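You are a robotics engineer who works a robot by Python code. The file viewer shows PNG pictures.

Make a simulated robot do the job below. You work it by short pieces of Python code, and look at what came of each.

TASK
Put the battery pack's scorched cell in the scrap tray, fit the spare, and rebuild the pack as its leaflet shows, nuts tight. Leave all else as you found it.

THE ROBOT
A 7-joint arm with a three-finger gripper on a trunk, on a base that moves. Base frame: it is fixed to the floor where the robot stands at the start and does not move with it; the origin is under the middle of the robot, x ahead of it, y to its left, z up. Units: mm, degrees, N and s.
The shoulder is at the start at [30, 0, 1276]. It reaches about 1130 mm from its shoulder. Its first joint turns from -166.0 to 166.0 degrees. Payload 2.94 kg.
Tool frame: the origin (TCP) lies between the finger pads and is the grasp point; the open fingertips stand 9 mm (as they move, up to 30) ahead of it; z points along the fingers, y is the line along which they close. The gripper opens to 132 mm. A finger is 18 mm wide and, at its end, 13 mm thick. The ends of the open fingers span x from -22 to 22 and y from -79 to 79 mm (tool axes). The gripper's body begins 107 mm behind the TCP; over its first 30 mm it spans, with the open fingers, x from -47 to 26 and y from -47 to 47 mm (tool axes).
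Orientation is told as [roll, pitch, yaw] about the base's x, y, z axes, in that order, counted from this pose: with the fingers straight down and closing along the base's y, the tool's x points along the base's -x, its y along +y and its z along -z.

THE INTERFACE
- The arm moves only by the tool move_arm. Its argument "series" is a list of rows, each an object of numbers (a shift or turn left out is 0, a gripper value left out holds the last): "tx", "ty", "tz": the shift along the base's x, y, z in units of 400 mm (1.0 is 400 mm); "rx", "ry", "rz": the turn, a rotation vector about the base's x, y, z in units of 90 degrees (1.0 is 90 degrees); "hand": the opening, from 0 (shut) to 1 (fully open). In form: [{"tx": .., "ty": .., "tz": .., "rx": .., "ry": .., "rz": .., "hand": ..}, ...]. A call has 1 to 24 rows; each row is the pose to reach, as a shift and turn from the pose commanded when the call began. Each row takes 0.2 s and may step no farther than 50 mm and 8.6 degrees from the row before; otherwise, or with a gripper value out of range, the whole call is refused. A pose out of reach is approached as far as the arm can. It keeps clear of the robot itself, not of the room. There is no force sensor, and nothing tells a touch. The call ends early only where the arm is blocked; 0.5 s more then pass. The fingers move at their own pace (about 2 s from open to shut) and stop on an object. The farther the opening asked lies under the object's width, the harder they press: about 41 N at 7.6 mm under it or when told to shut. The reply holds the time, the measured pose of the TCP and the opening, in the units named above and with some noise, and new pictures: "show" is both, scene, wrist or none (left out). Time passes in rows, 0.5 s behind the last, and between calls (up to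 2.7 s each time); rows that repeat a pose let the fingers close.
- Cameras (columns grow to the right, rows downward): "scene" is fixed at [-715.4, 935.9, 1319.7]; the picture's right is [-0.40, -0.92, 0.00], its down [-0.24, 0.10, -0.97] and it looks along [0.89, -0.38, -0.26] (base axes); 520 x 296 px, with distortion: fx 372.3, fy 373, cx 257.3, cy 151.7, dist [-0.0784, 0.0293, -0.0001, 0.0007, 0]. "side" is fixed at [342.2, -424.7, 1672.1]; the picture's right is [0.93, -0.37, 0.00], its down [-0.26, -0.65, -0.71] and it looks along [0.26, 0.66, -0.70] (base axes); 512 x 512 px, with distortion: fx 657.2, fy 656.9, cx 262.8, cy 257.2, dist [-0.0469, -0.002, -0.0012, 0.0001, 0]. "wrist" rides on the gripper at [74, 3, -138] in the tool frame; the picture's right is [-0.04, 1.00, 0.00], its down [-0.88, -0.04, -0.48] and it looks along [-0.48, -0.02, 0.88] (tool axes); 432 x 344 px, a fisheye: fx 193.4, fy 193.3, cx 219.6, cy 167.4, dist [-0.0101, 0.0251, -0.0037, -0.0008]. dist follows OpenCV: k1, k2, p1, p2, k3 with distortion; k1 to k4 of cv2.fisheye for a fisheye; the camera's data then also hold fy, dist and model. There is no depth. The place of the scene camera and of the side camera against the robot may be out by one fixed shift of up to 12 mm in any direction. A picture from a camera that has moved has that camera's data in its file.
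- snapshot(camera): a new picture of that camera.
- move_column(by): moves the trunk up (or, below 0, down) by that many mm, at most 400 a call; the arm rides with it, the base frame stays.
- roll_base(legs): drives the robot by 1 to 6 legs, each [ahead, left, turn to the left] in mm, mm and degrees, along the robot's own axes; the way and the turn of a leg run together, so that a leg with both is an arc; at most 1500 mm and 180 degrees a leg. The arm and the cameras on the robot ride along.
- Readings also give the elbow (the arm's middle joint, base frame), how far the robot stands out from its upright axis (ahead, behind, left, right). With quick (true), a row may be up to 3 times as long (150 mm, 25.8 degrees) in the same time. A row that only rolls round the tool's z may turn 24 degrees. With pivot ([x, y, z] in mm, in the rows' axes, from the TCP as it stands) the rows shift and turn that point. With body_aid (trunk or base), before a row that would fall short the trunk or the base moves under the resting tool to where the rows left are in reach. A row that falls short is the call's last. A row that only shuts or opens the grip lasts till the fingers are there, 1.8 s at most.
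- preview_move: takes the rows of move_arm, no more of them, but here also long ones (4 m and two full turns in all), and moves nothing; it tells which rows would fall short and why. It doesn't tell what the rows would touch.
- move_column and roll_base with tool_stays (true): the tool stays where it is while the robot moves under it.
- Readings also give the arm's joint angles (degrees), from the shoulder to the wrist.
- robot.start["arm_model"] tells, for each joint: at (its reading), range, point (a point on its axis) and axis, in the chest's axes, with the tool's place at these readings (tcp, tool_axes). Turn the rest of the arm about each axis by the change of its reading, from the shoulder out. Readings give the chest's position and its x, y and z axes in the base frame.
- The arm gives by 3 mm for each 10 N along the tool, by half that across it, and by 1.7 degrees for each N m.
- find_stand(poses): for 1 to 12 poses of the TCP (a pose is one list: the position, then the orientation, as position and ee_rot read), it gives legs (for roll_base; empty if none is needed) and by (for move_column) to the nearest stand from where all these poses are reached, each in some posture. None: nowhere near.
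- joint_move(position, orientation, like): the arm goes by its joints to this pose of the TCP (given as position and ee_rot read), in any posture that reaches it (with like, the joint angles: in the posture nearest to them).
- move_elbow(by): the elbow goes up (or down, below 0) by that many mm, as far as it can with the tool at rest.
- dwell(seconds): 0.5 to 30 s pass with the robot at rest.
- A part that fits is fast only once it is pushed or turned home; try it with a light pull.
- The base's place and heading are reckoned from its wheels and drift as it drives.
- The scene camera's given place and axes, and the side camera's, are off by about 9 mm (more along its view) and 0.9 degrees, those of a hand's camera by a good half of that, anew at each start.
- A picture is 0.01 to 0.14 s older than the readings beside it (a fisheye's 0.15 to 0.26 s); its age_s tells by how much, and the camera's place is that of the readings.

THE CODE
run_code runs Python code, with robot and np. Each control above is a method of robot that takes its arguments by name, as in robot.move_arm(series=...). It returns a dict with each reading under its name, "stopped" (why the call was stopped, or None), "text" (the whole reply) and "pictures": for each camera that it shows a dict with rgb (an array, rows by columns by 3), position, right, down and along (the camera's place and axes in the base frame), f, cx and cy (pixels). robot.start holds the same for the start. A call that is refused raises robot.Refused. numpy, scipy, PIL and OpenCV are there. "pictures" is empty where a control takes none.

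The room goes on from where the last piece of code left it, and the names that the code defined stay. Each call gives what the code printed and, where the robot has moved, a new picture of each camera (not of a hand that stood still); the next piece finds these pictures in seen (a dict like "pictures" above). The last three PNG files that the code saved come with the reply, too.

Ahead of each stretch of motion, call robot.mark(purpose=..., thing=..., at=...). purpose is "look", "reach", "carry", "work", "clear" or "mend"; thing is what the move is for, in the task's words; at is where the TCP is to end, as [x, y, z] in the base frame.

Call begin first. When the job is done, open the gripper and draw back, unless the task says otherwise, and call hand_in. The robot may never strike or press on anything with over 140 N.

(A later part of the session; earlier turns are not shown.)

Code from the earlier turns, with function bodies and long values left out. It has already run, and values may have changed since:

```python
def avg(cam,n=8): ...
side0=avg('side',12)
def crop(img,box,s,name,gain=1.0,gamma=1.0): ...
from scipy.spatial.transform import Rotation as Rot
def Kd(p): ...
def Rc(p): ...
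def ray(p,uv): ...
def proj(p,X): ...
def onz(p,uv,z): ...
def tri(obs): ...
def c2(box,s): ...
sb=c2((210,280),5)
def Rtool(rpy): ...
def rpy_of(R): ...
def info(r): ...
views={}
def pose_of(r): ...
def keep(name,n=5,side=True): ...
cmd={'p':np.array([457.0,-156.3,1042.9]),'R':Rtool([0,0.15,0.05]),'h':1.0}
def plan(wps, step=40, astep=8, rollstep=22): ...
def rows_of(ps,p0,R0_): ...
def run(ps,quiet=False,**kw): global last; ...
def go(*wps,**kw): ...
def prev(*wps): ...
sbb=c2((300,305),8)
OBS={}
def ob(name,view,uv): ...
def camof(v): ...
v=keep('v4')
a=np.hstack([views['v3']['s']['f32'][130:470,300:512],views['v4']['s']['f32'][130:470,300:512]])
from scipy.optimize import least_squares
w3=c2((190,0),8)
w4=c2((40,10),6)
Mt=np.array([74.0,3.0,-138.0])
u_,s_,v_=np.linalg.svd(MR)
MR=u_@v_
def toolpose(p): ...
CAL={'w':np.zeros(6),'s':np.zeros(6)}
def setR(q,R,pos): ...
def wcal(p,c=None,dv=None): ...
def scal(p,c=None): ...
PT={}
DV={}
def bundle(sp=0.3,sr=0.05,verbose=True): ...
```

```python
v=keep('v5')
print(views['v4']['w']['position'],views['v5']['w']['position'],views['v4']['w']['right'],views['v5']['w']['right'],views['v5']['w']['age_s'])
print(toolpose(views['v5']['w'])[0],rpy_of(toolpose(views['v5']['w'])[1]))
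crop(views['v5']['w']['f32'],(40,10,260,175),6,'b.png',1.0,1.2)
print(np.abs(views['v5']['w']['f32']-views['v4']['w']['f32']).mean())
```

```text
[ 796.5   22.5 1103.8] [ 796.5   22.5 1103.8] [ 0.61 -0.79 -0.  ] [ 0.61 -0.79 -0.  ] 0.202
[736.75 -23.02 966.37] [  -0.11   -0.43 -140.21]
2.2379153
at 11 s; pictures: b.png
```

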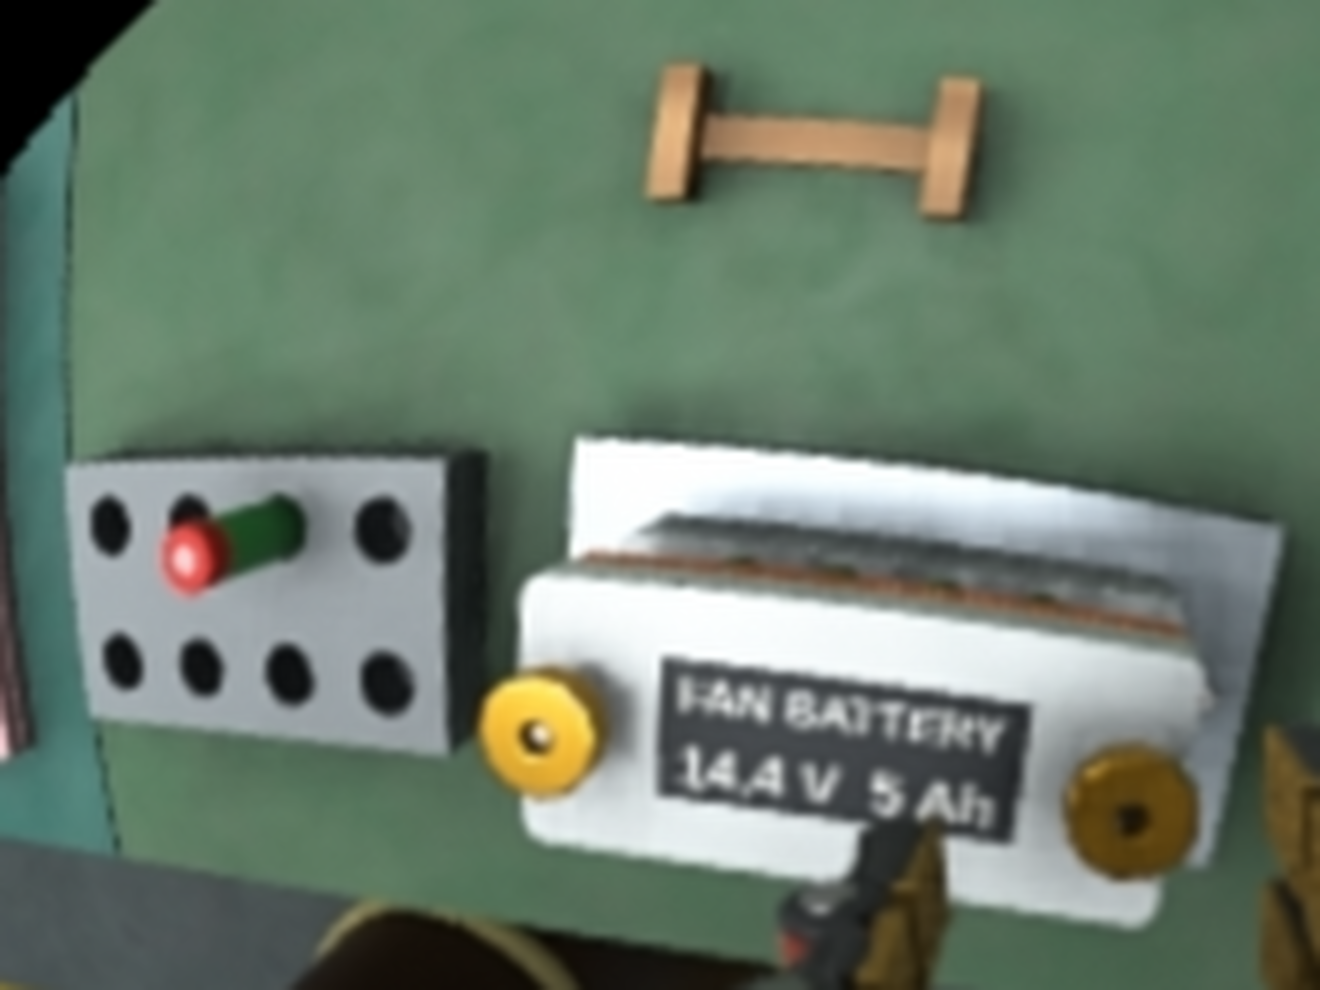

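```python
last=robot.dwell(seconds=0.5); info(last)
v=keep('v5')
print(toolpose(views['v5']['w'])[0],rpy_of(toolpose(views['v5']['w'])[1]))
crop(views['v5']['w']['f32'],(40,10,260,175),6,'b.png',1.0,1.2)
print(np.abs(views['v5']['w']['f32']-views['v4']['w']['f32']).mean())
```

```text
t 11.3 pos [737.3, -22.3, 966.2] rot [0.0, -0.3, -139.9] w 49.9 J [13.9, 23.4, 34.1, 90.5, -0.4, 32.0, 126.4] stop None
[736.51 -23.06 966.54] [  -0.07   -0.41 -140.02]
8.612355
at 11 s; pictures: scene, wrist, side, b.png
```

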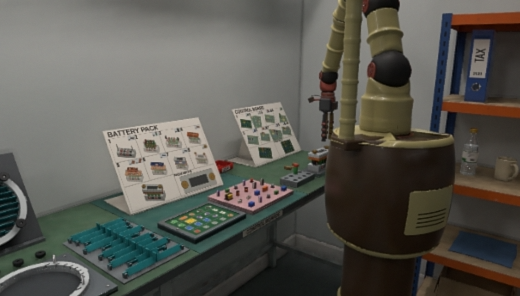

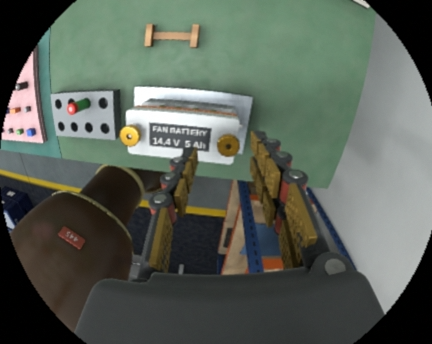

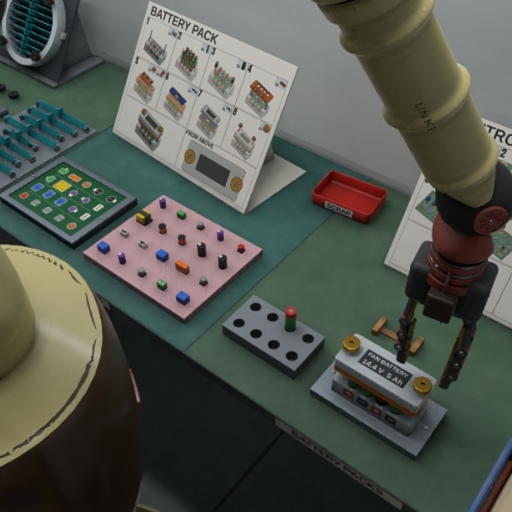

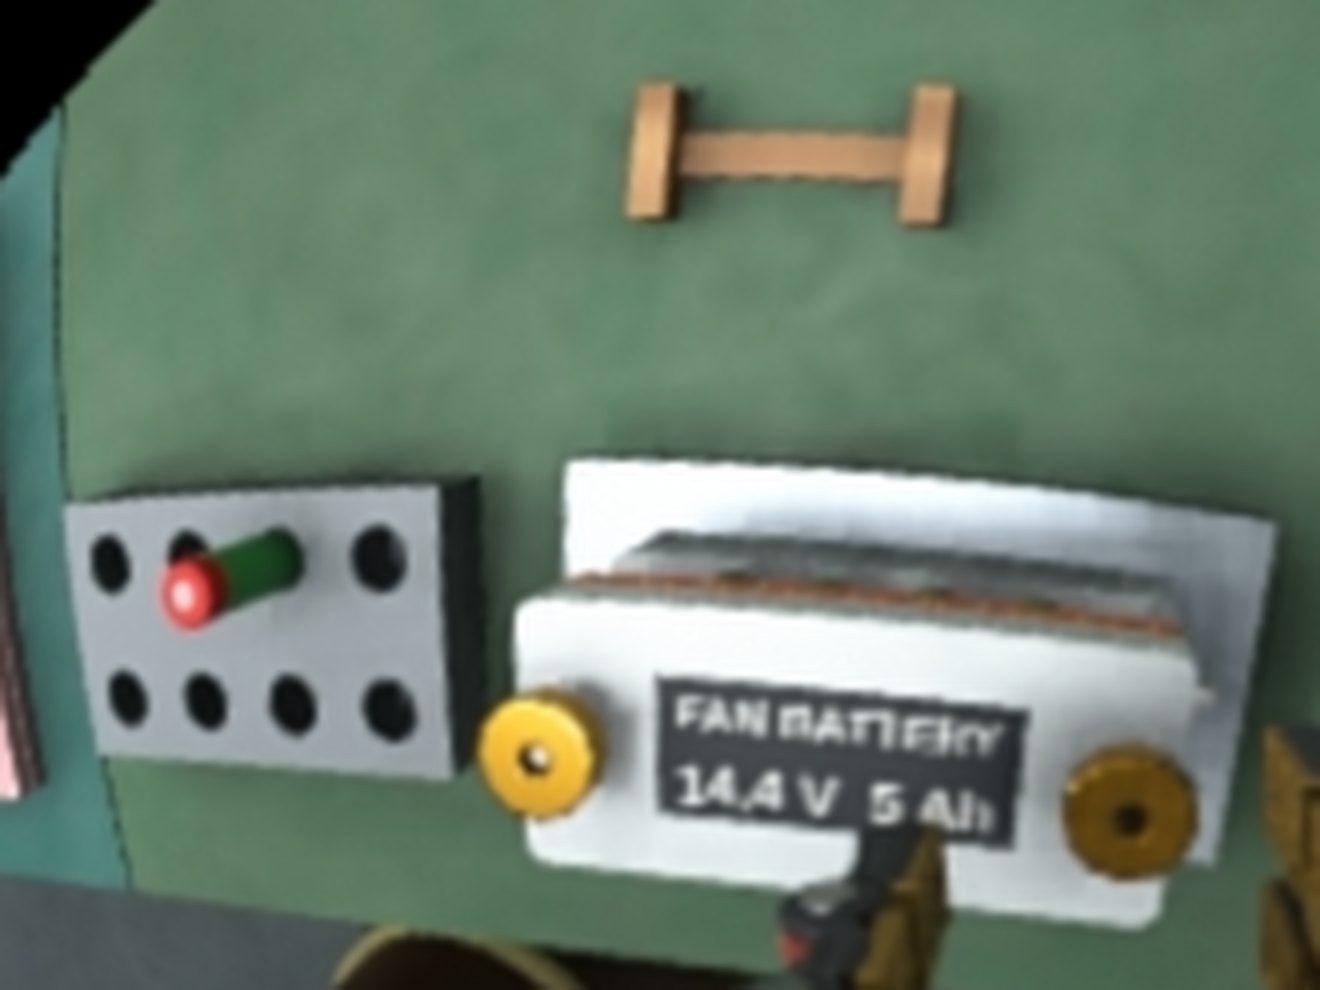

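```python
for n,uv in dict(h11=w4(127,697),h12=w4(206,701),h13=w4(293,705),h14=w4(390,710),h21=w4(110,563),h24=w4(378,558),spare=w4(184,595),rackFR=w4(451,779),rackBR=w4(439,485),rackFL=w4(99,755),rackBL=w4(66,506),
  plBL=w4(567,461),plBR=w4(1278,522),nutL=w4(535,756),nutR=w4(1129,818),lbBL=w4(657,677),lbFL=w4(657,813),lbBR=w4(1029,710),lbFR=w4(1013,848),rsFL=w4(625,218),rsBL=w4(640,83),rsFR=w4(941,224),rsBR=w4(955,86)).items(): ob(n,'v5',uv)
for n in OBS: OBS[n].pop('v4',None)
bundle()
crop(views['v5']['w']['f32'],(150,110,310,240),8,'a.png',1.3,0.8)
crop(views['v3']['s']['f32'],(380,300,470,400),10,'b.png',1.3,0.7)
crop(views['v2']['s']['f32'],(315,290,425,400),10,'c.png',1.3,0.7)
```

```text
w [ 1.96 -3.28 -1.29  0.11 -0.19  0.23] [0.64 0.51 3.93 0.07 0.12 0.13]
s [ -4.75  -0.6  -12.94  -0.42  -0.28  -0.05] [3.11 2.44 4.66 0.14 0.17 0.16]
v1 rms 0.27 [ 0.1   0.06  0.37  0.06 -0.04 -0.01] []
v2 rms 0.25 [-0.45  0.06 -0.83 -0.03  0.02  0.  ] []
v3 rms 0.17 [ 0.18 -0.66  0.13 -0.03  0.   -0.01] []
v5 rms 0.16 [ 0.1   0.39  0.05  0.03 -0.01  0.02] []
side rms 0.19 None []
h11 [560.38 228.42 825.21] [0.84 1.12 4.13]
h12 [578.37 197.07 825.29] [0.76 1.   4.13]
h13 [596.46 165.97 825.46] [0.7  0.94 4.15]
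h14 [614.6  134.74 825.57] [0.61 0.79 4.15]
h21 [598.49 250.49 825.36] [0.85 1.18 4.14]
h22 [616.54 218.85 825.61] [1.02 1.91 4.55]
h24 [652.51 156.85 825.75] [0.62 0.86 4.16]
spare [634.58 188.07 868.21] [0.71 0.95 4.09]
plFL [618.95  74.76 816.54] [0.54 0.68 4.21]
plFR [711.31 -83.53 815.15] [0.48 0.43 4.17]
plBR [794.06 -35.45 816.74] [0.58 0.54 4.2 ]
lbFL [675.65  44.44 895.92] [0.4  0.43 4.05]
lbFR [712.22 -18.97 894.62] [0.37 0.38 4.05]
lbBR [737.76  -4.54 895.22] [0.39 0.38 4.05]
lbBL [700.95  58.84 894.97] [0.45 0.48 4.06]
nutL [677.41  70.48 907.27] [0.47 0.52 4.05]
nutR [735.4  -29.57 907.9 ] [0.37 0.39 4.04]
pinkFR [481.28 273.52 818.4 ] [1.04 1.87 4.36]
pinkBR [660.76 378.56 819.52] [1.63 3.44 4.9 ]
scrR [749.25 -47.8  813.69] [1.44 1.09 4.76]
rackFL [533.93 234.34 826.7 ] [0.88 1.16 4.13]
rackFR [607.18 107.69 824.89] [0.57 0.71 4.14]
mk4 [698.71 -26.56 833.17] [1.28 1.12 4.66]
mk3 [686.85  -5.46 831.89] [0.78 0.65 4.32]
mk2 [674.62  14.59 833.1 ] [1.34 1.41 4.76]
mk1 [662.45  34.81 833.96] [0.93 1.09 4.69]
rackBR [679.71 150.41 824.14] [0.63 0.88 4.19]
plBL [702.   122.53 817.32] [0.63 0.87 4.43]
rsFL [762.88 144.54 813.59] [0.72 0.93 4.3 ]
rsBL [793.98 161.48 815.6 ] [0.84 1.08 4.36]
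rsFR [803.03  76.21 812.45] [0.74 0.7  4.31]
rsBR [833.38  93.8  816.28] [0.9  0.82 4.38]
rackBL [605.63 276.24 825.31] [0.94 1.33 4.18]
at 11 s; pictures: a.png, b.png, c.png
```

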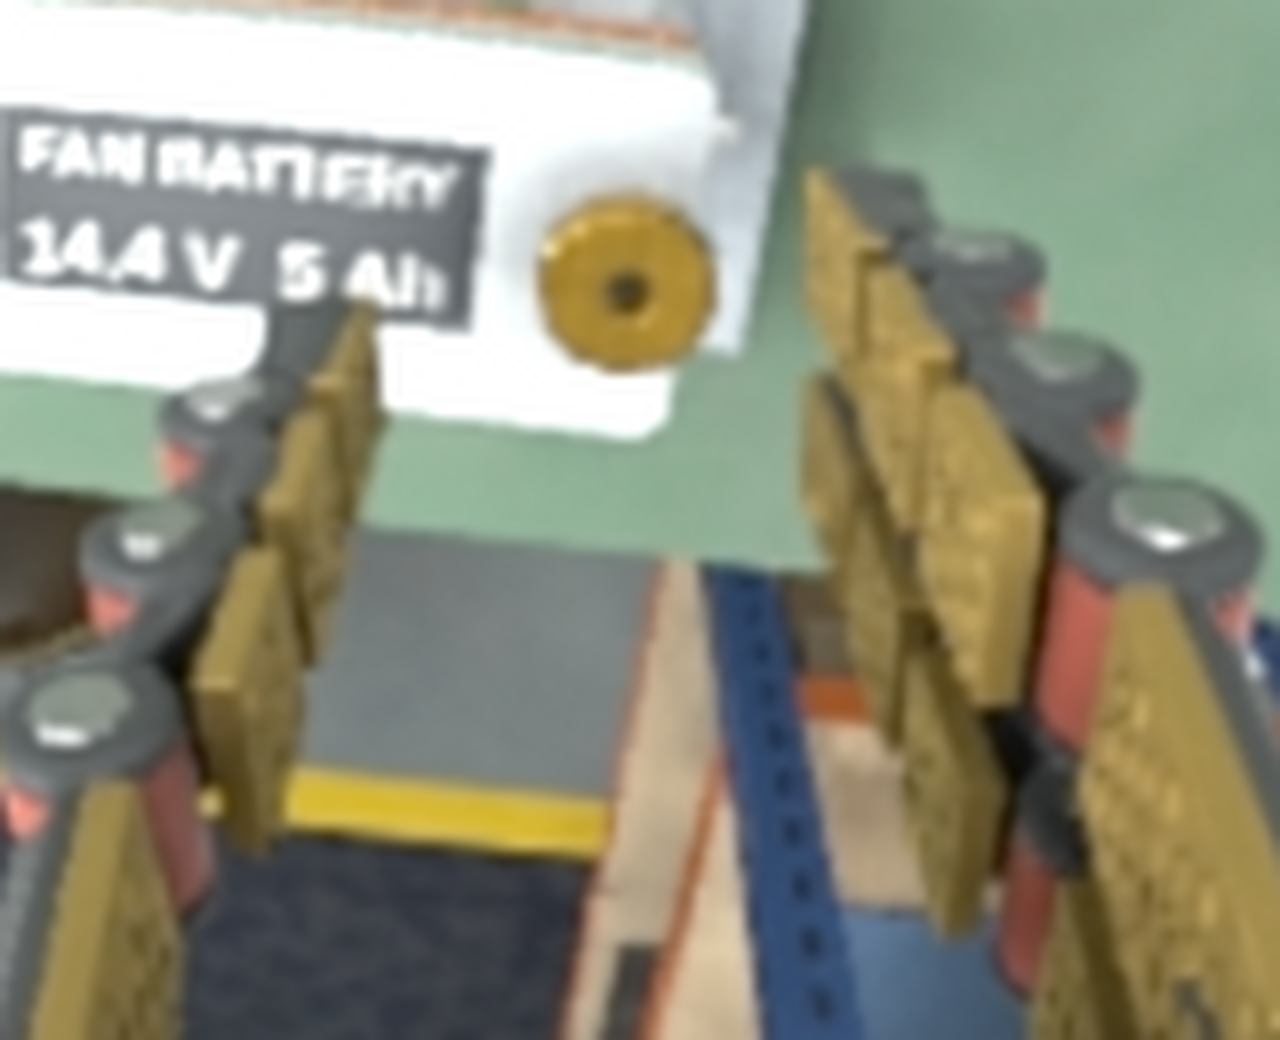

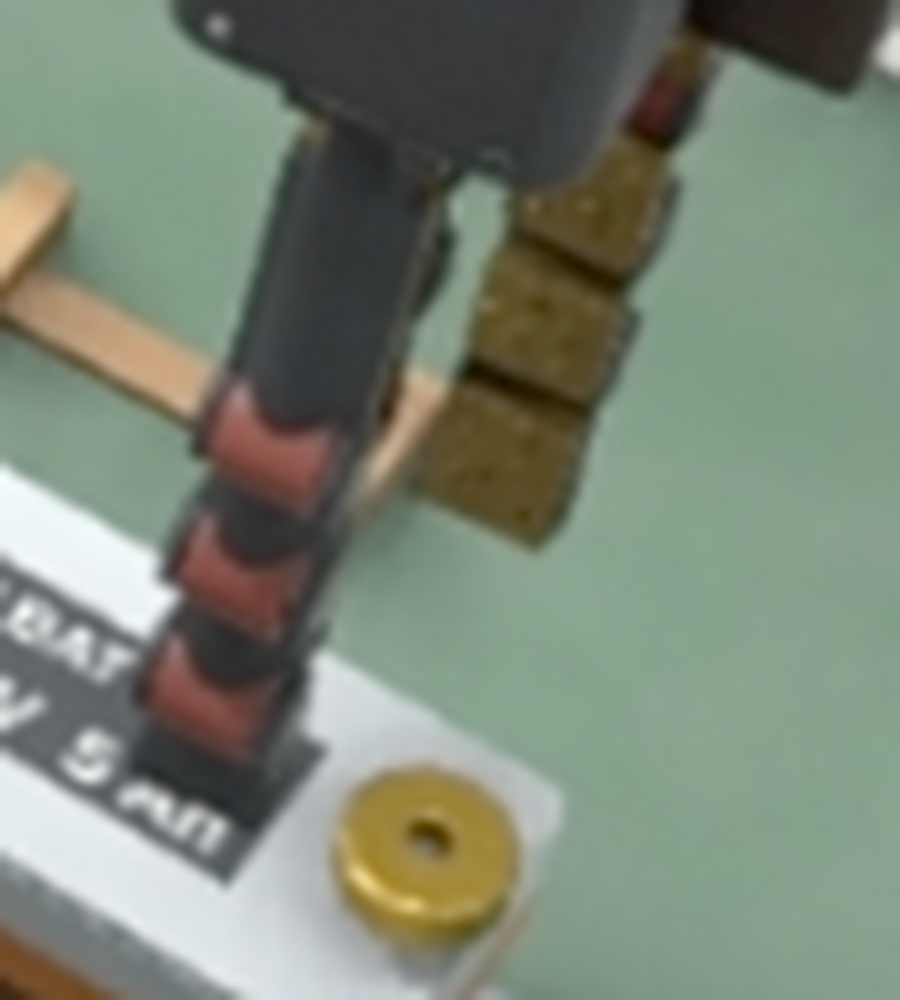

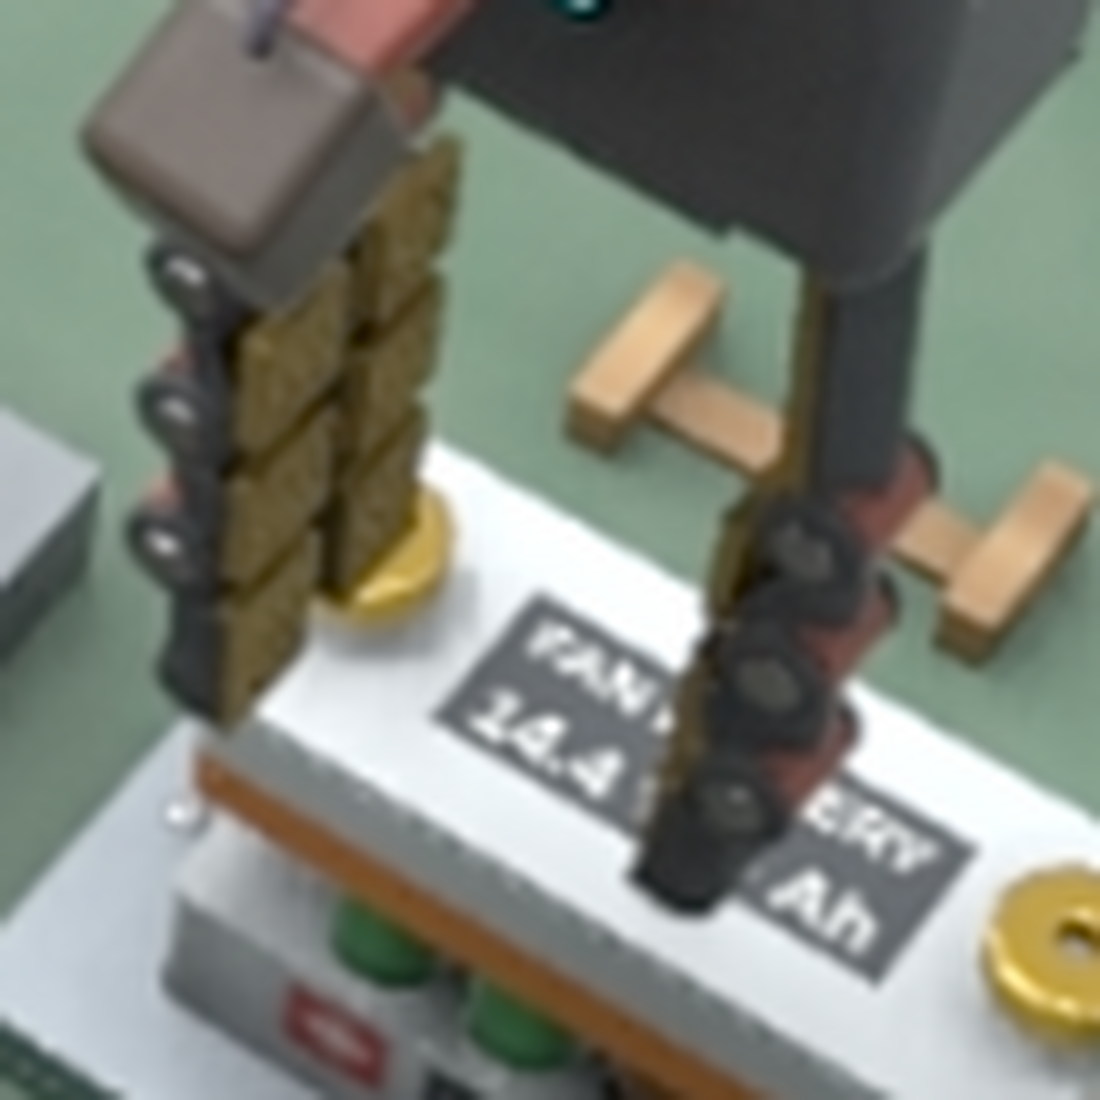

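```python
def intool(c,P,R): return setR(dict(c),R.T@Rc(c),R.T@(c['position']-P))
def WT():
    p=views['v5']['w'];P,R=toolpose(p);return intool(wcal(p),P,R)
def ST(k):
    P,R=toolpose(views[k]['w']);return intool(scal(side0),P,R)
a_=c2((150,110),8);b_=c2((380,300),10);c_=c2((315,290),10)
print(tri([(WT(),a_(808,170)),(ST('v2'),c_(235,728))]))
print(tri([(WT(),a_(805,500)),(ST('v3'),b_(537,549))]))
print(tri([(WT(),a_(808,378)),(ST('v3'),b_(422,495))]))
def onplane(c,uv,ax,val):
    d=ray(c,uv);return c['position']+d*(val-c['position'][ax])/d[ax]
for uv,x in [((808,170),22),((808,305),4),((808,378),-4),((805,500),-22),((374,305),9),((385,425),-9)]:
    print(x,onplane(WT(),a_(*uv),0,x), onplane(WT(),a_(*uv),2,28))
print(onplane(ST('v3'),b_(537,549),1,25),onplane(ST('v3'),b_(422,495),1,25),onplane(ST('v2'),c_(235,728),1,25),onplane(ST('v2'),c_(235,728),0,22))
W5=wcal(views['v5']['w']);SC=scal(side0)
print('nut rim',onz(W5,[a_(538,285),a_(718,285),a_(626,373),a_(626,192)],907))
th=np.degrees(np.arctan2(*(PT['nutL']-PT['nutR'])[[1,0]]))-90;print(th,np.linalg.norm(PT['nutL']-PT['nutR']))
for a,b in [('plFL','plFR'),('h11','h14'),('lbFL','lbFR'),('lbBL','lbBR'),('plBL','plBR'),('rsFL','rsFR')]: print(a,b,np.degrees(np.arctan2(*(PT[a]-PT[b])[[1,0]]))-90,np.linalg.norm(PT[a]-PT[b]))
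# vertical scales
def zat(c,uv,xy):
    d=ray(c,uv);t=np.dot(np.array(xy[:2])-c['position'][:2],d[:2])/np.dot(d[:2],d[:2]);return c['position']+t*d
print('plate bottom',zat(SC,sbb(918,1248),PT['plFR']),zat(SC,sbb(80,712),PT['plFL']),'rack bottom',zat(SC,sb(419,498),PT['rackFR']))
e=(PT['nutR'][:2]-SC['position'][:2]);e/=np.linalg.norm(e)
print('nut front lower edge',zat(SC,b_(400,940),PT['nutR'][:2]-e*13),zat(SC,b_(405,905),PT['nutR'][:2]-e*13))
```

```text
(array([21.36, 25.86, 29.97]), [0.47, 0.34])
(array([-21.27,  25.47,  28.2 ]), [0.45, 0.35])
(array([-4.62, 25.56, 28.66]), [0.3, 0.22])
22 [22.   25.07 27.29] [21.77 25.18 28.  ]
4 [ 4.   25.81 30.4 ] [ 5.02 25.45 28.  ]
-4 [-4.   25.49 26.86] [-4.55 25.66 28.  ]
-22 [-22.    25.89  28.78] [-21.55  25.77  28.  ]
9 [  9.   -24.99  23.83] [  7.29 -25.62  28.  ]
-9 [ -9.   -25.97  28.81] [ -8.59 -25.85  28.  ]
[-21.03  25.    28.19] [-4.51 25.   28.3 ] [23.93 25.   26.42] [22.   26.01 29.34]
nut rim [[728.47 -20.13 907.  ]
 [743.69 -39.91 907.  ]
 [725.26 -38.2  907.  ]
 [746.57 -21.35 907.  ]]
30.09942640627925 115.64481032638244
plFL plFR 30.263629023170495 183.2692019658275
h11 h14 30.058120105429566 108.24364795000294
lbFL lbFR 29.97348118689142 73.2082703500551
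lbBL lbBR 30.150321242508824 73.30067285535188
plBL plBR 30.231168050973466 182.85295355728962
rsFL rsFR 30.436643707059204 79.26420293270397
plate bottom [711.6  -83.84 802.26] [619.82  74.27 801.5 ] rack bottom [607.24 107.67 801.6 ]
nut front lower edge [726.59 -39.15 901.32] [726.06 -38.61 909.31]
at 11 s; pictures: none, as the robot has not moved
```

```python
for k in ['v2','v3','v5']:
    P,R=toolpose(views[k]['w']);print(k,P-views[k]['cmdP'],np.degrees(Rot.from_matrix(R@views[k]['cmdR'].T).as_rotvec()))
TH=30.1;U=np.array([np.cos(np.radians(TH)),np.sin(np.radians(TH)),0]);V=np.array([-U[1],U[0],0]);C0=np.r_[(PT['nutL']+PT['nutR'])[:2]/2,0]
def B(u,v,z): return C0+u*U+v*V+np.array([0,0,z])
def toB(X): X=np.array(X)-C0; return np.stack([X@U,X@V,X[...,2]],-1)
def ease(ps):
    pa,Ra,ha=ps[-2] if len(ps)>1 else (cmd['p'],cmd['R'],cmd['h']); pb,Rb,hb=ps[-1]
    rv=Rot.from_matrix(Rb@Ra.T).as_rotvec()
    f=lambda t:(pa+(pb-pa)*t,Rot.from_rotvec(rv*t).as_matrix()@Ra,hb)
    return ps[:-1]+[f(0.72),f(0.96),ps[-1]]
def goe(*wps,**kw): return run(ease(plan(list(wps))),**kw)
OFF=np.array([-0.8,0.0,1.3])
def tp():
    p=robot.snapshot(camera='wrist')['pictures']['wrist'];P,R=toolpose(p)
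    print('tool',P,'B',toB(P),'rpy',rpy_of(R),'off',P-cmd['p']);return P,R
robot.mark(purpose='reach',thing='right nut',at=list(B(0,-58,928)))
goe(dict(p=B(0,-58,945)-OFF,yaw=-176,w=44),dict(p=B(0,-58,928)-OFF))
P,R=tp()
v=keep('v6')
def look(v,wbox=(140,100,310,240),sbox=(370,320,480,430),ws=7,ss=9,g=0.85):
    crop(v['w']['f32'],wbox,ws,'a.png',1.05,g);crop(v['s']['f32'],sbox,ss,'b.png',1.15,0.75)
look(v)
```

```text
v2 [-0.77  2.53  1.3 ] [0.08 0.04 0.08]
v3 [-0.83  1.35  1.11] [-0.17  0.1   0.12]
v5 [-1.49 -1.06  1.54] [-0.22  0.36 -0.02]
t 13.2 pos [734.9 -28.8 929.4] err [-1.39  0.92  2.7 ] rot [0.0, -0.2, -176.1] rerr [-0.01  0.2  -0.1 ] w 43.9 J [14.7, 26.7, 35.6, 88.8, -0.2, 28.8, 161.6]
tool [734.46 -29.16 929.34] B [ -0.61 -56.99 929.34] rpy [  -0.02   -0.42 -176.1 ] off [-1.83  0.57  2.64]
at 13 s; pictures: scene, wrist, side, a.png, b.png
```

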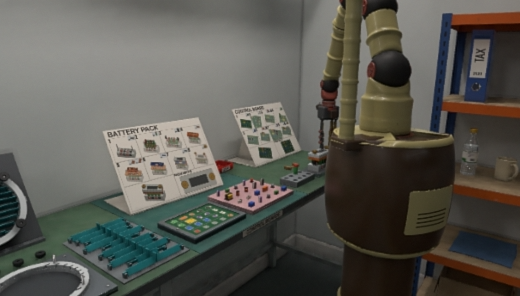

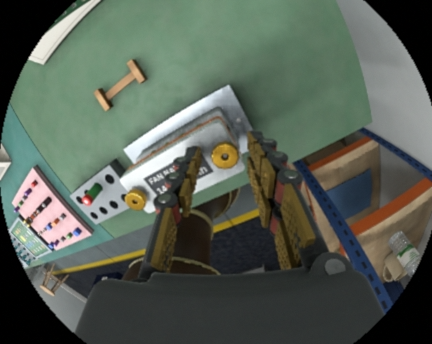

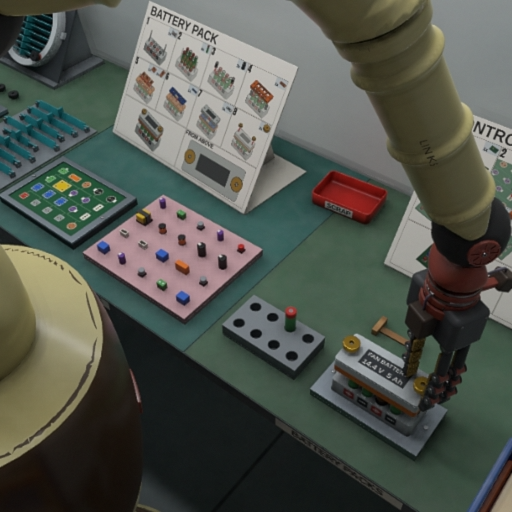

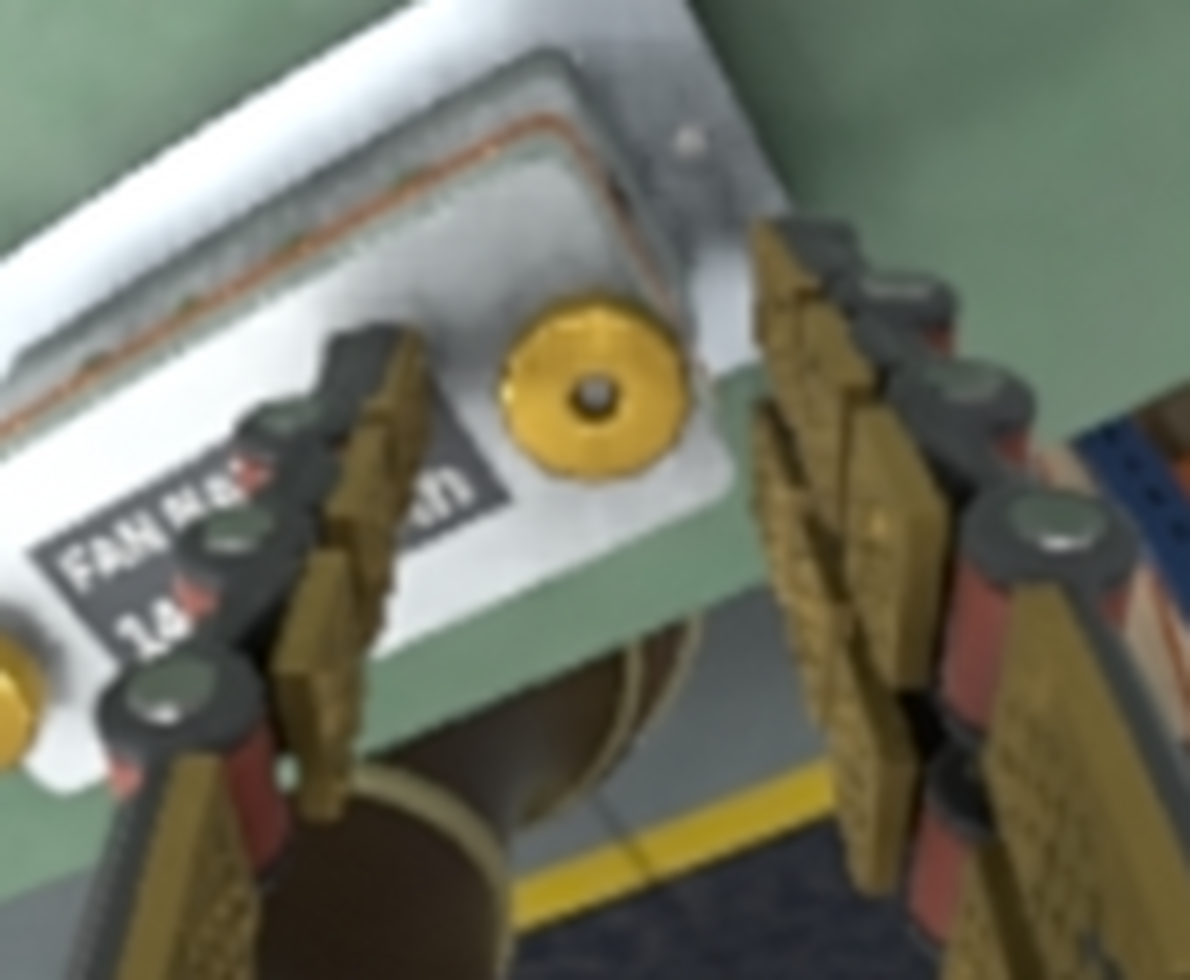

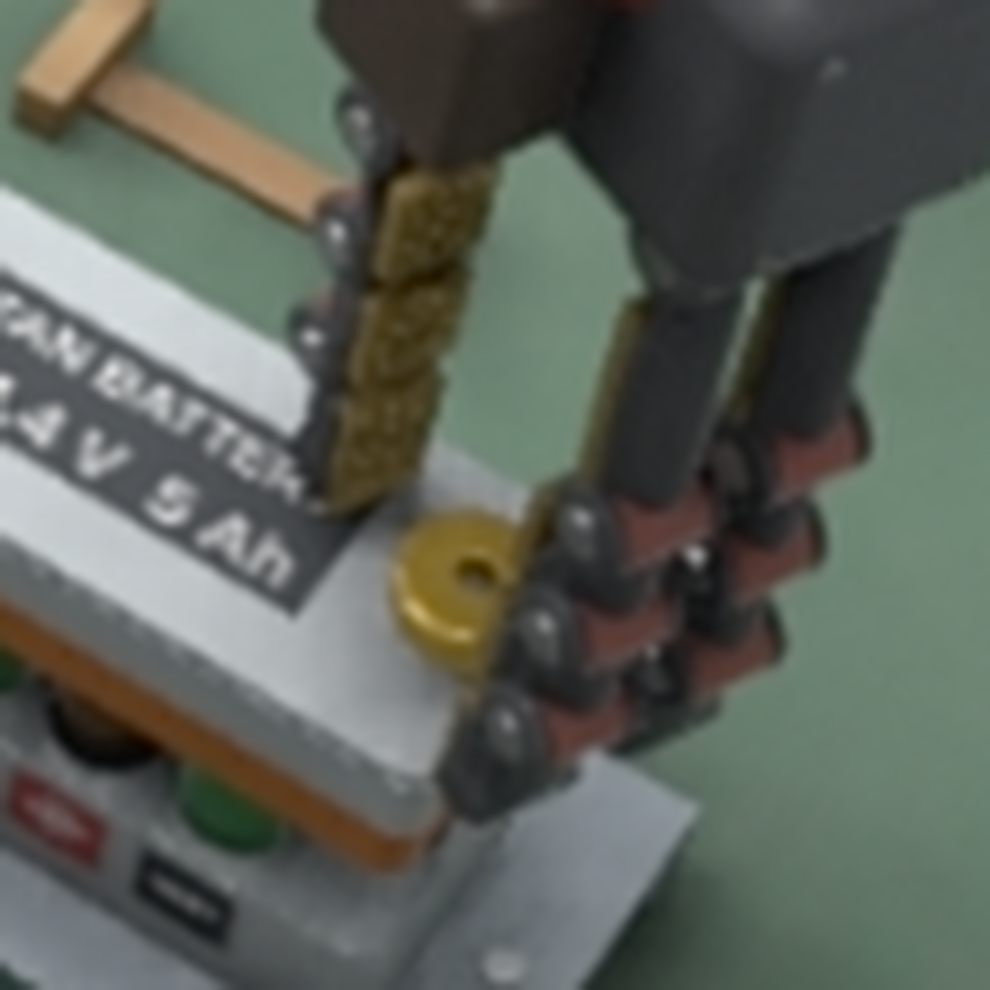

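```python
l_=c2((140,100),7)
W=wcal(views['v6']['w']);print(toB(onz(W,l_(596,396),908.5)))
robot.mark(purpose='work',thing='right nut',at=list(B(0,-58,929)))
go(dict(d=[0.8,-0.5,-0.8],w=36),dict(w=15))
P,R=tp()
go(dict(dyaw=16,astep=8),dict(dyaw=310))
P,R=tp()
v=keep('n1');look(v)
```

```text
[ -0.52 -57.79 908.5 ]
t 14.4 pos [735.9 -29.5 927. ] err [-1.19  0.72  1.1 ] rot [0.0, -0.4, -176.1] rerr [-0.03  0.4  -0.1 ] w 24.0 J [14.7, 27.0, 35.6, 88.5, -0.2, 28.9, 161.5]
tool [736.46 -28.81 927.79] B [  1.3  -57.7  927.79] rpy [   0.04   -0.38 -176.1 ] off [-0.63  1.41  1.89]
t 18.3 pos [734.  -28.5 928.5] err [-3.09  1.72  2.6 ] rot [0.2, -0.1, 150.2] rerr [-0.12  0.19  0.2 ] w 24.0 J [14.7, 26.5, 36.4, 88.1, -0.1, 28.9, -164.9]
tool [734.08 -29.03 928.32] B [ -0.87 -56.7  928.32] rpy [  0.09  -0.17 150.23] off [-3.01  1.19  2.42]
at 18 s; pictures: scene, wrist, side, a.png, b.png
```

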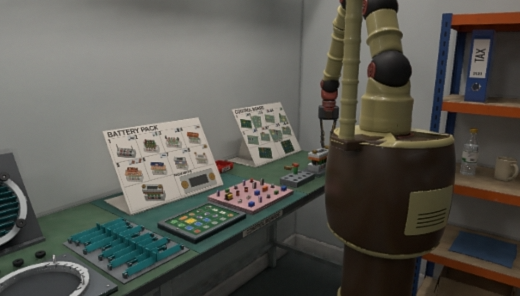

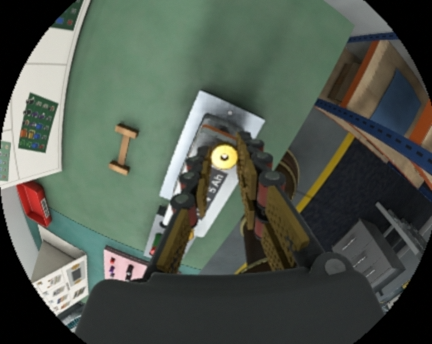

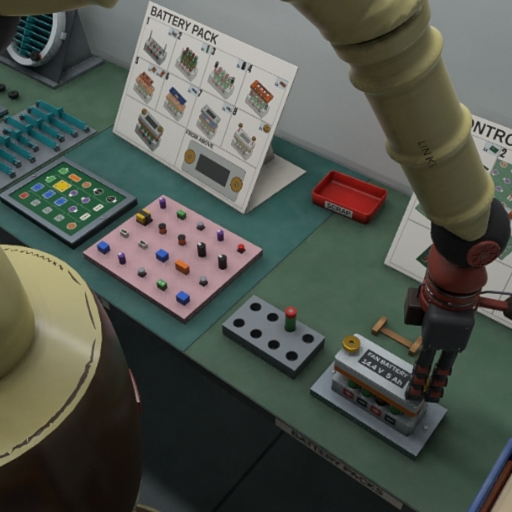

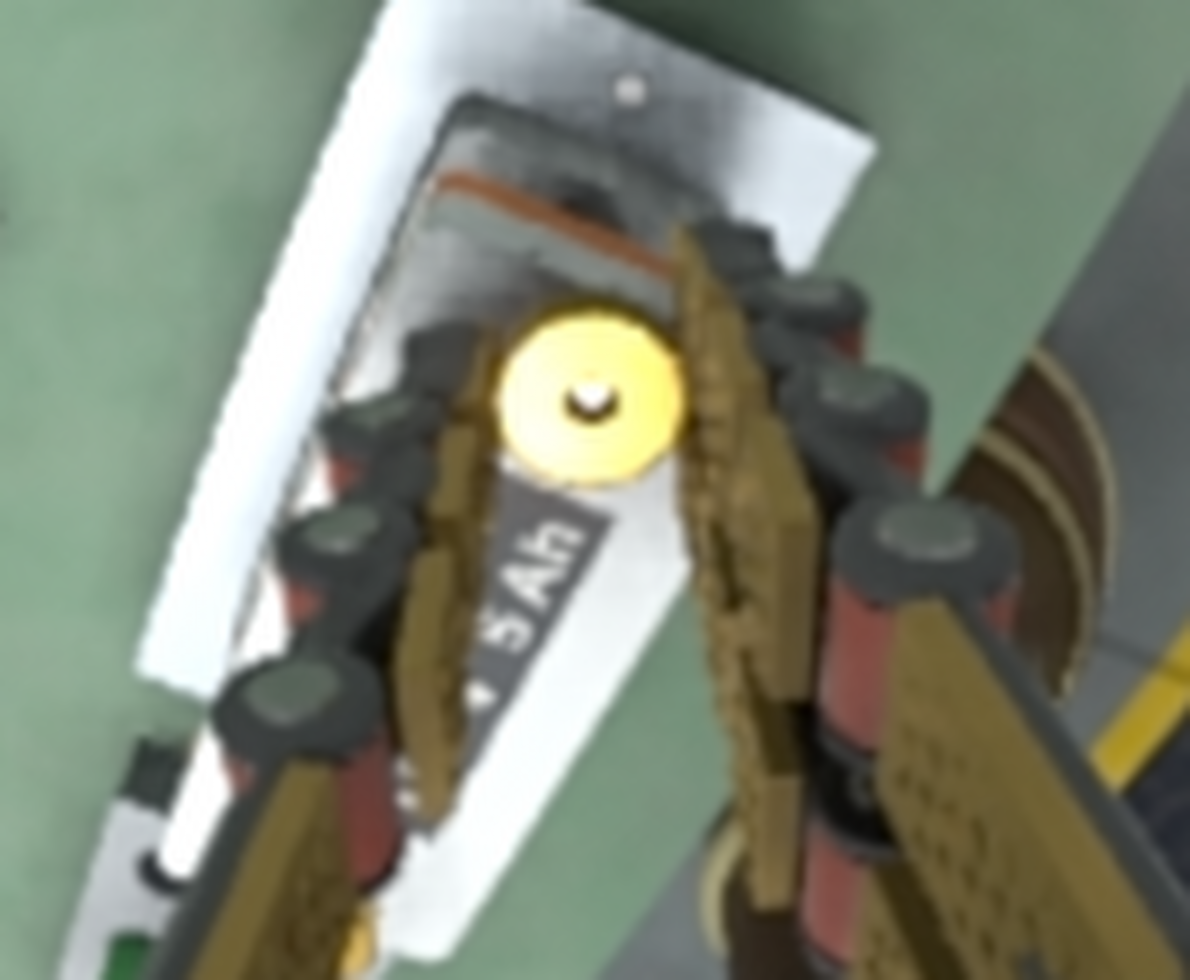

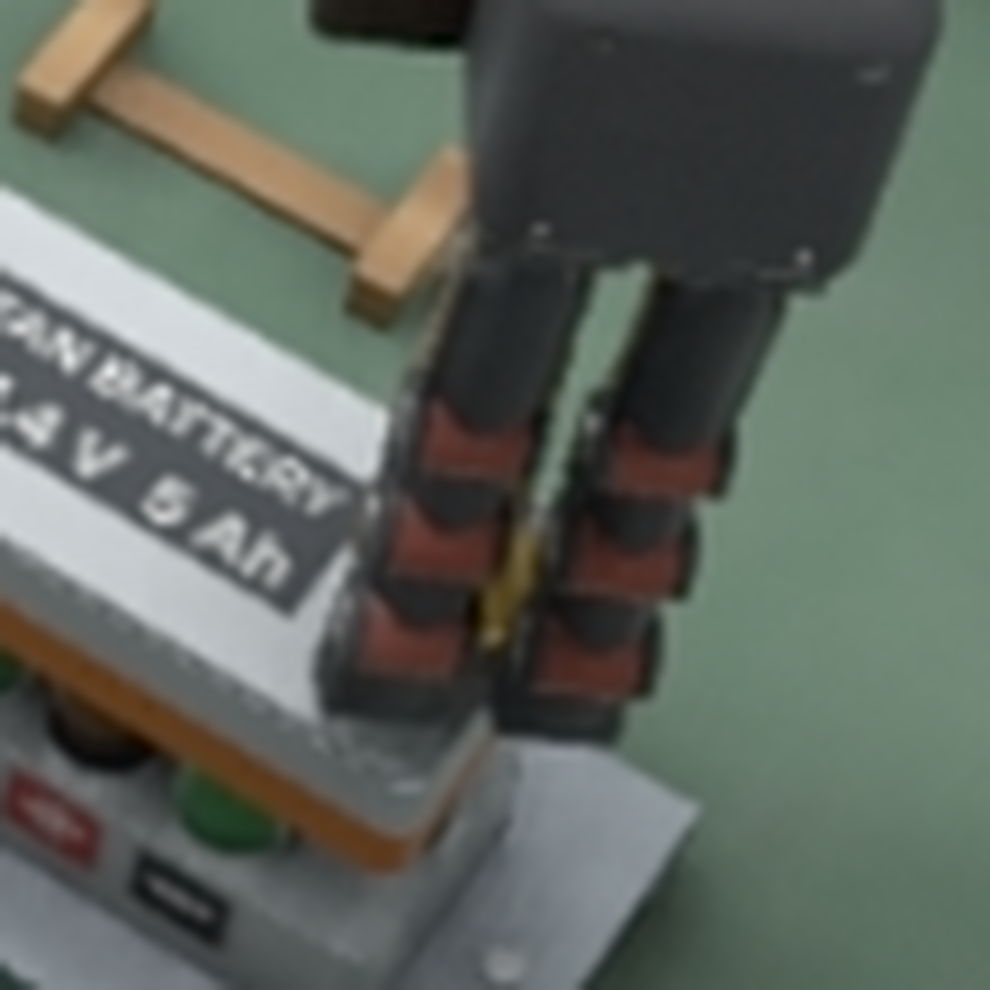

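```python
go(dict(w=36),dict(dyaw=-326))
P,R=tp()
v=keep('n2');look(v)
a=np.hstack([views['v6']['s']['f32'][365:405,405:445],v['s']['f32'][365:405,405:445]]);crop(a,(0,0,80,40),16,'c.png',1.2,0.8)
```

```text
t 22.4 pos [735.2 -29.5 928. ] err [-1.89  0.72  2.1 ] rot [-0.1, -0.3, -176.1] rerr [ 0.08  0.31 -0.1 ] w 36.0 J [14.8, 26.3, 36.9, 87.8, 0.1, 29.0, 161.4]
tool [734.49 -28.73 927.57] B [ -0.37 -56.64 927.57] rpy [  -0.1    -0.36 -176.28] off [-2.6   1.5   1.67]
at 22 s; pictures: scene, wrist, side, a.png, b.png, c.png
```

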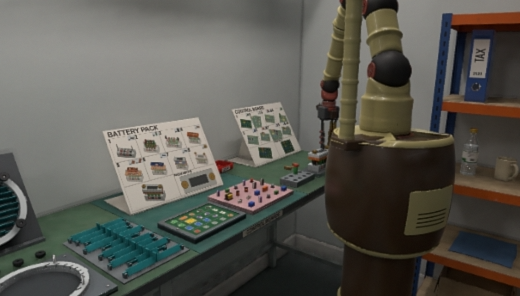

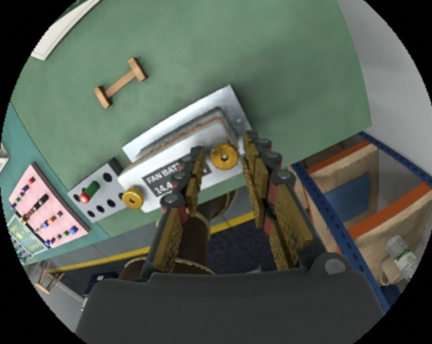

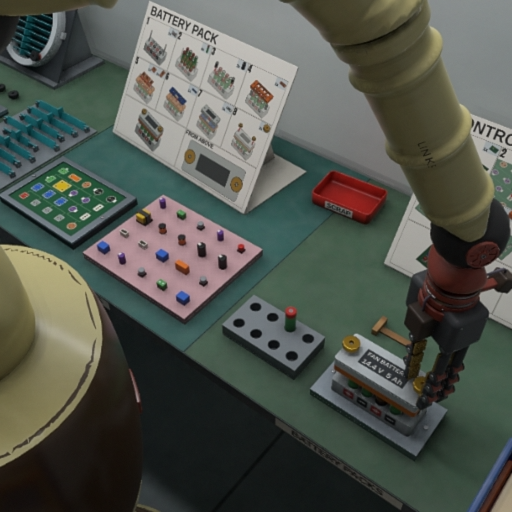

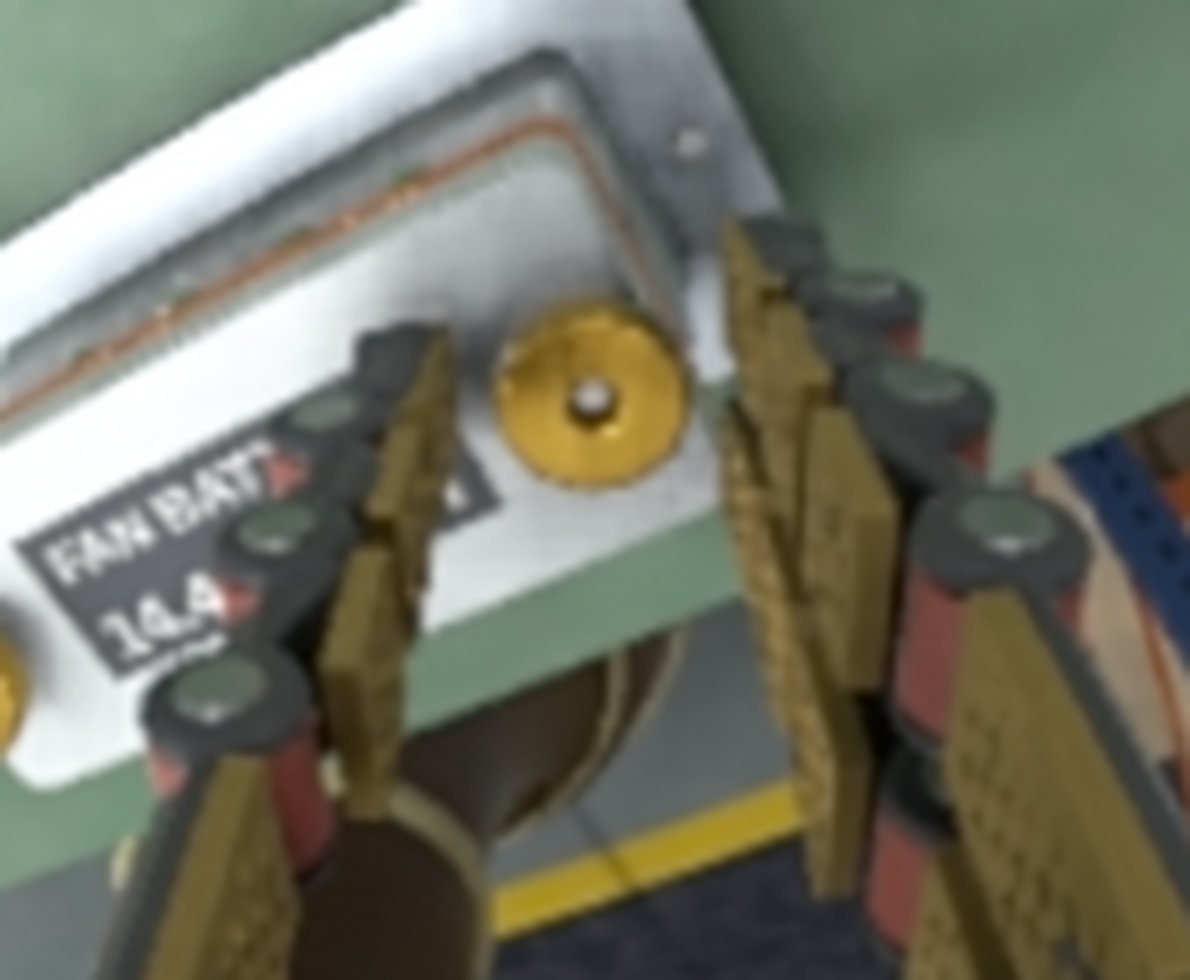

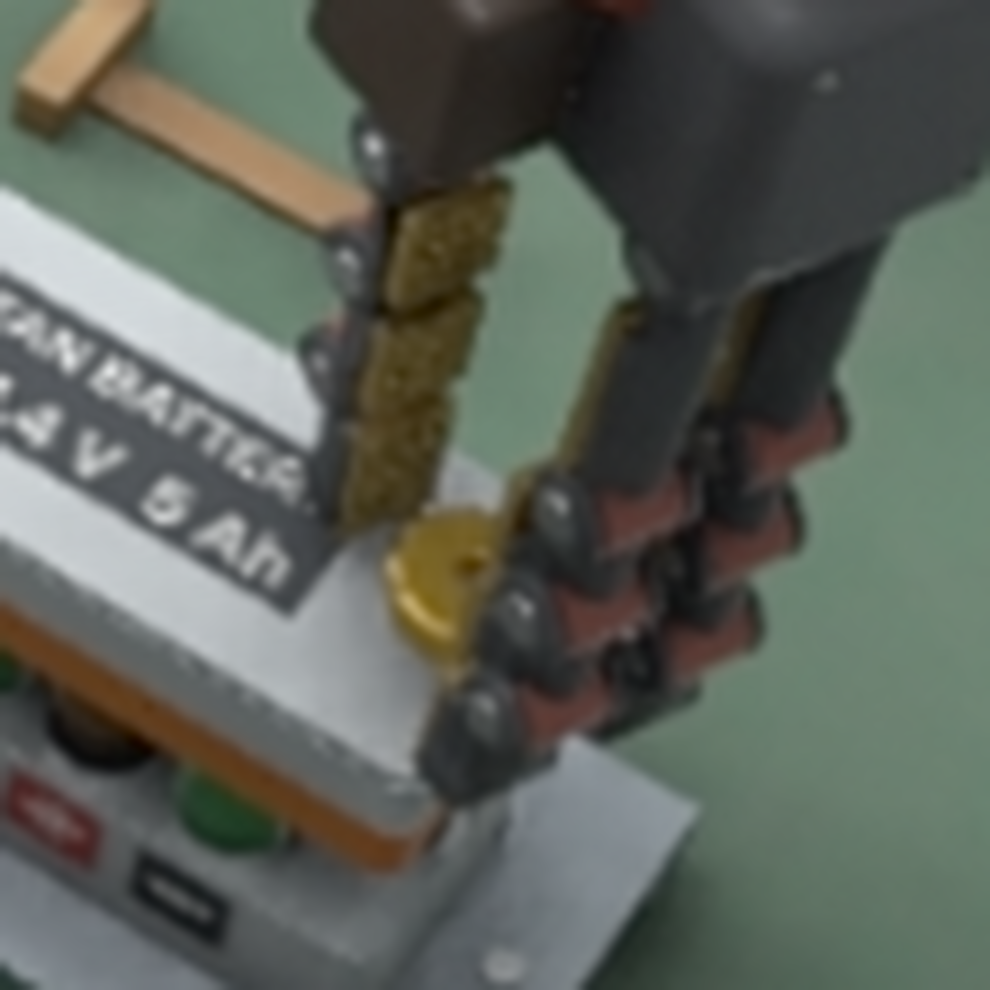

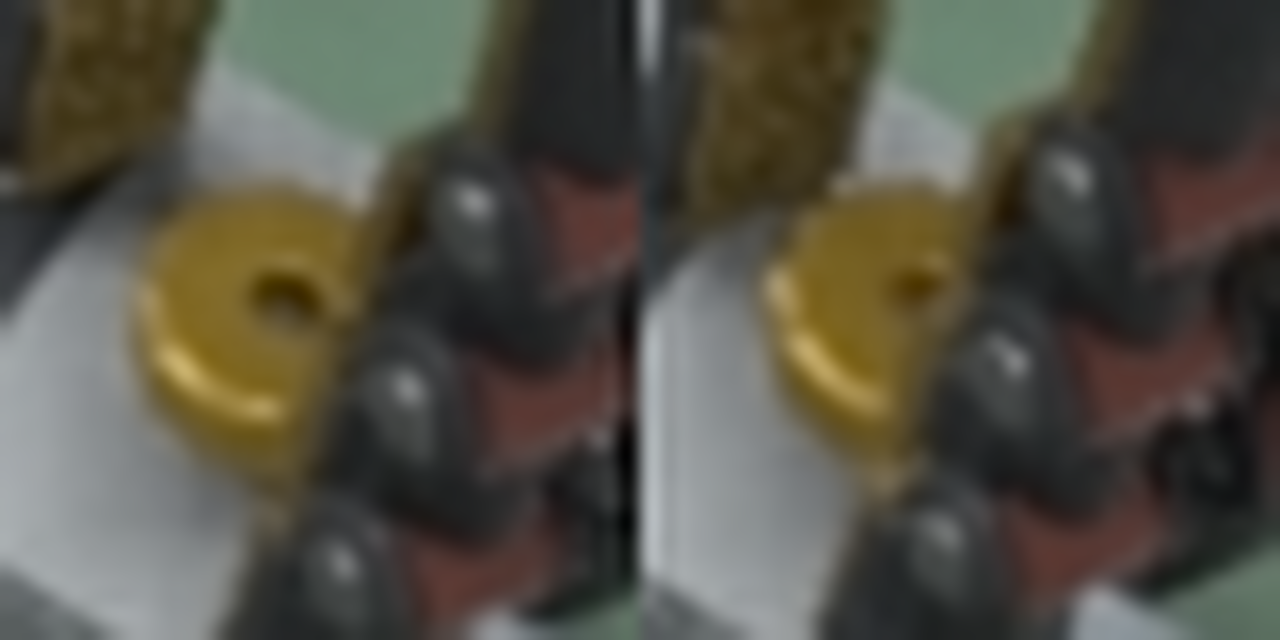

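```python
go(dict(w=15),dict(dyaw=8,d=[0,0,1.0]),dict(dyaw=318))
P,R=tp()
go(dict(d=[0,0,4],n=2))
P,R=tp()
v=keep('n3');look(v)
```

```text
t 27.2 pos [735.4 -29.7 928.1] err [-1.69  0.52  1.2 ] rot [0.1, -0.5, 150.2] rerr [0.16 0.48 0.2 ] w 23.8 J [14.9, 26.7, 36.2, 88.1, 0.4, 29.0, -165.4]
tool [734.77 -30.32 927.41] B [ -0.92 -58.16 927.41] rpy [  0.04  -0.54 150.09] off [-2.32 -0.1   0.51]
t 28.0 pos [735.5 -29.9 928.8] err [-1.59  0.32 -2.1 ] rot [0.0, -0.1, 150.1] rerr [0.05 0.09 0.1 ] w 23.8 J [14.7, 26.3, 36.1, 88.6, 0.0, 28.9, -164.8]
tool [734.98 -28.59 929.01] B [  0.12 -56.76 929.01] rpy [  0.13  -0.25 150.1 ] off [-2.12  1.63 -1.89]
at 28 s; pictures: scene, wrist, side, a.png, b.png
```

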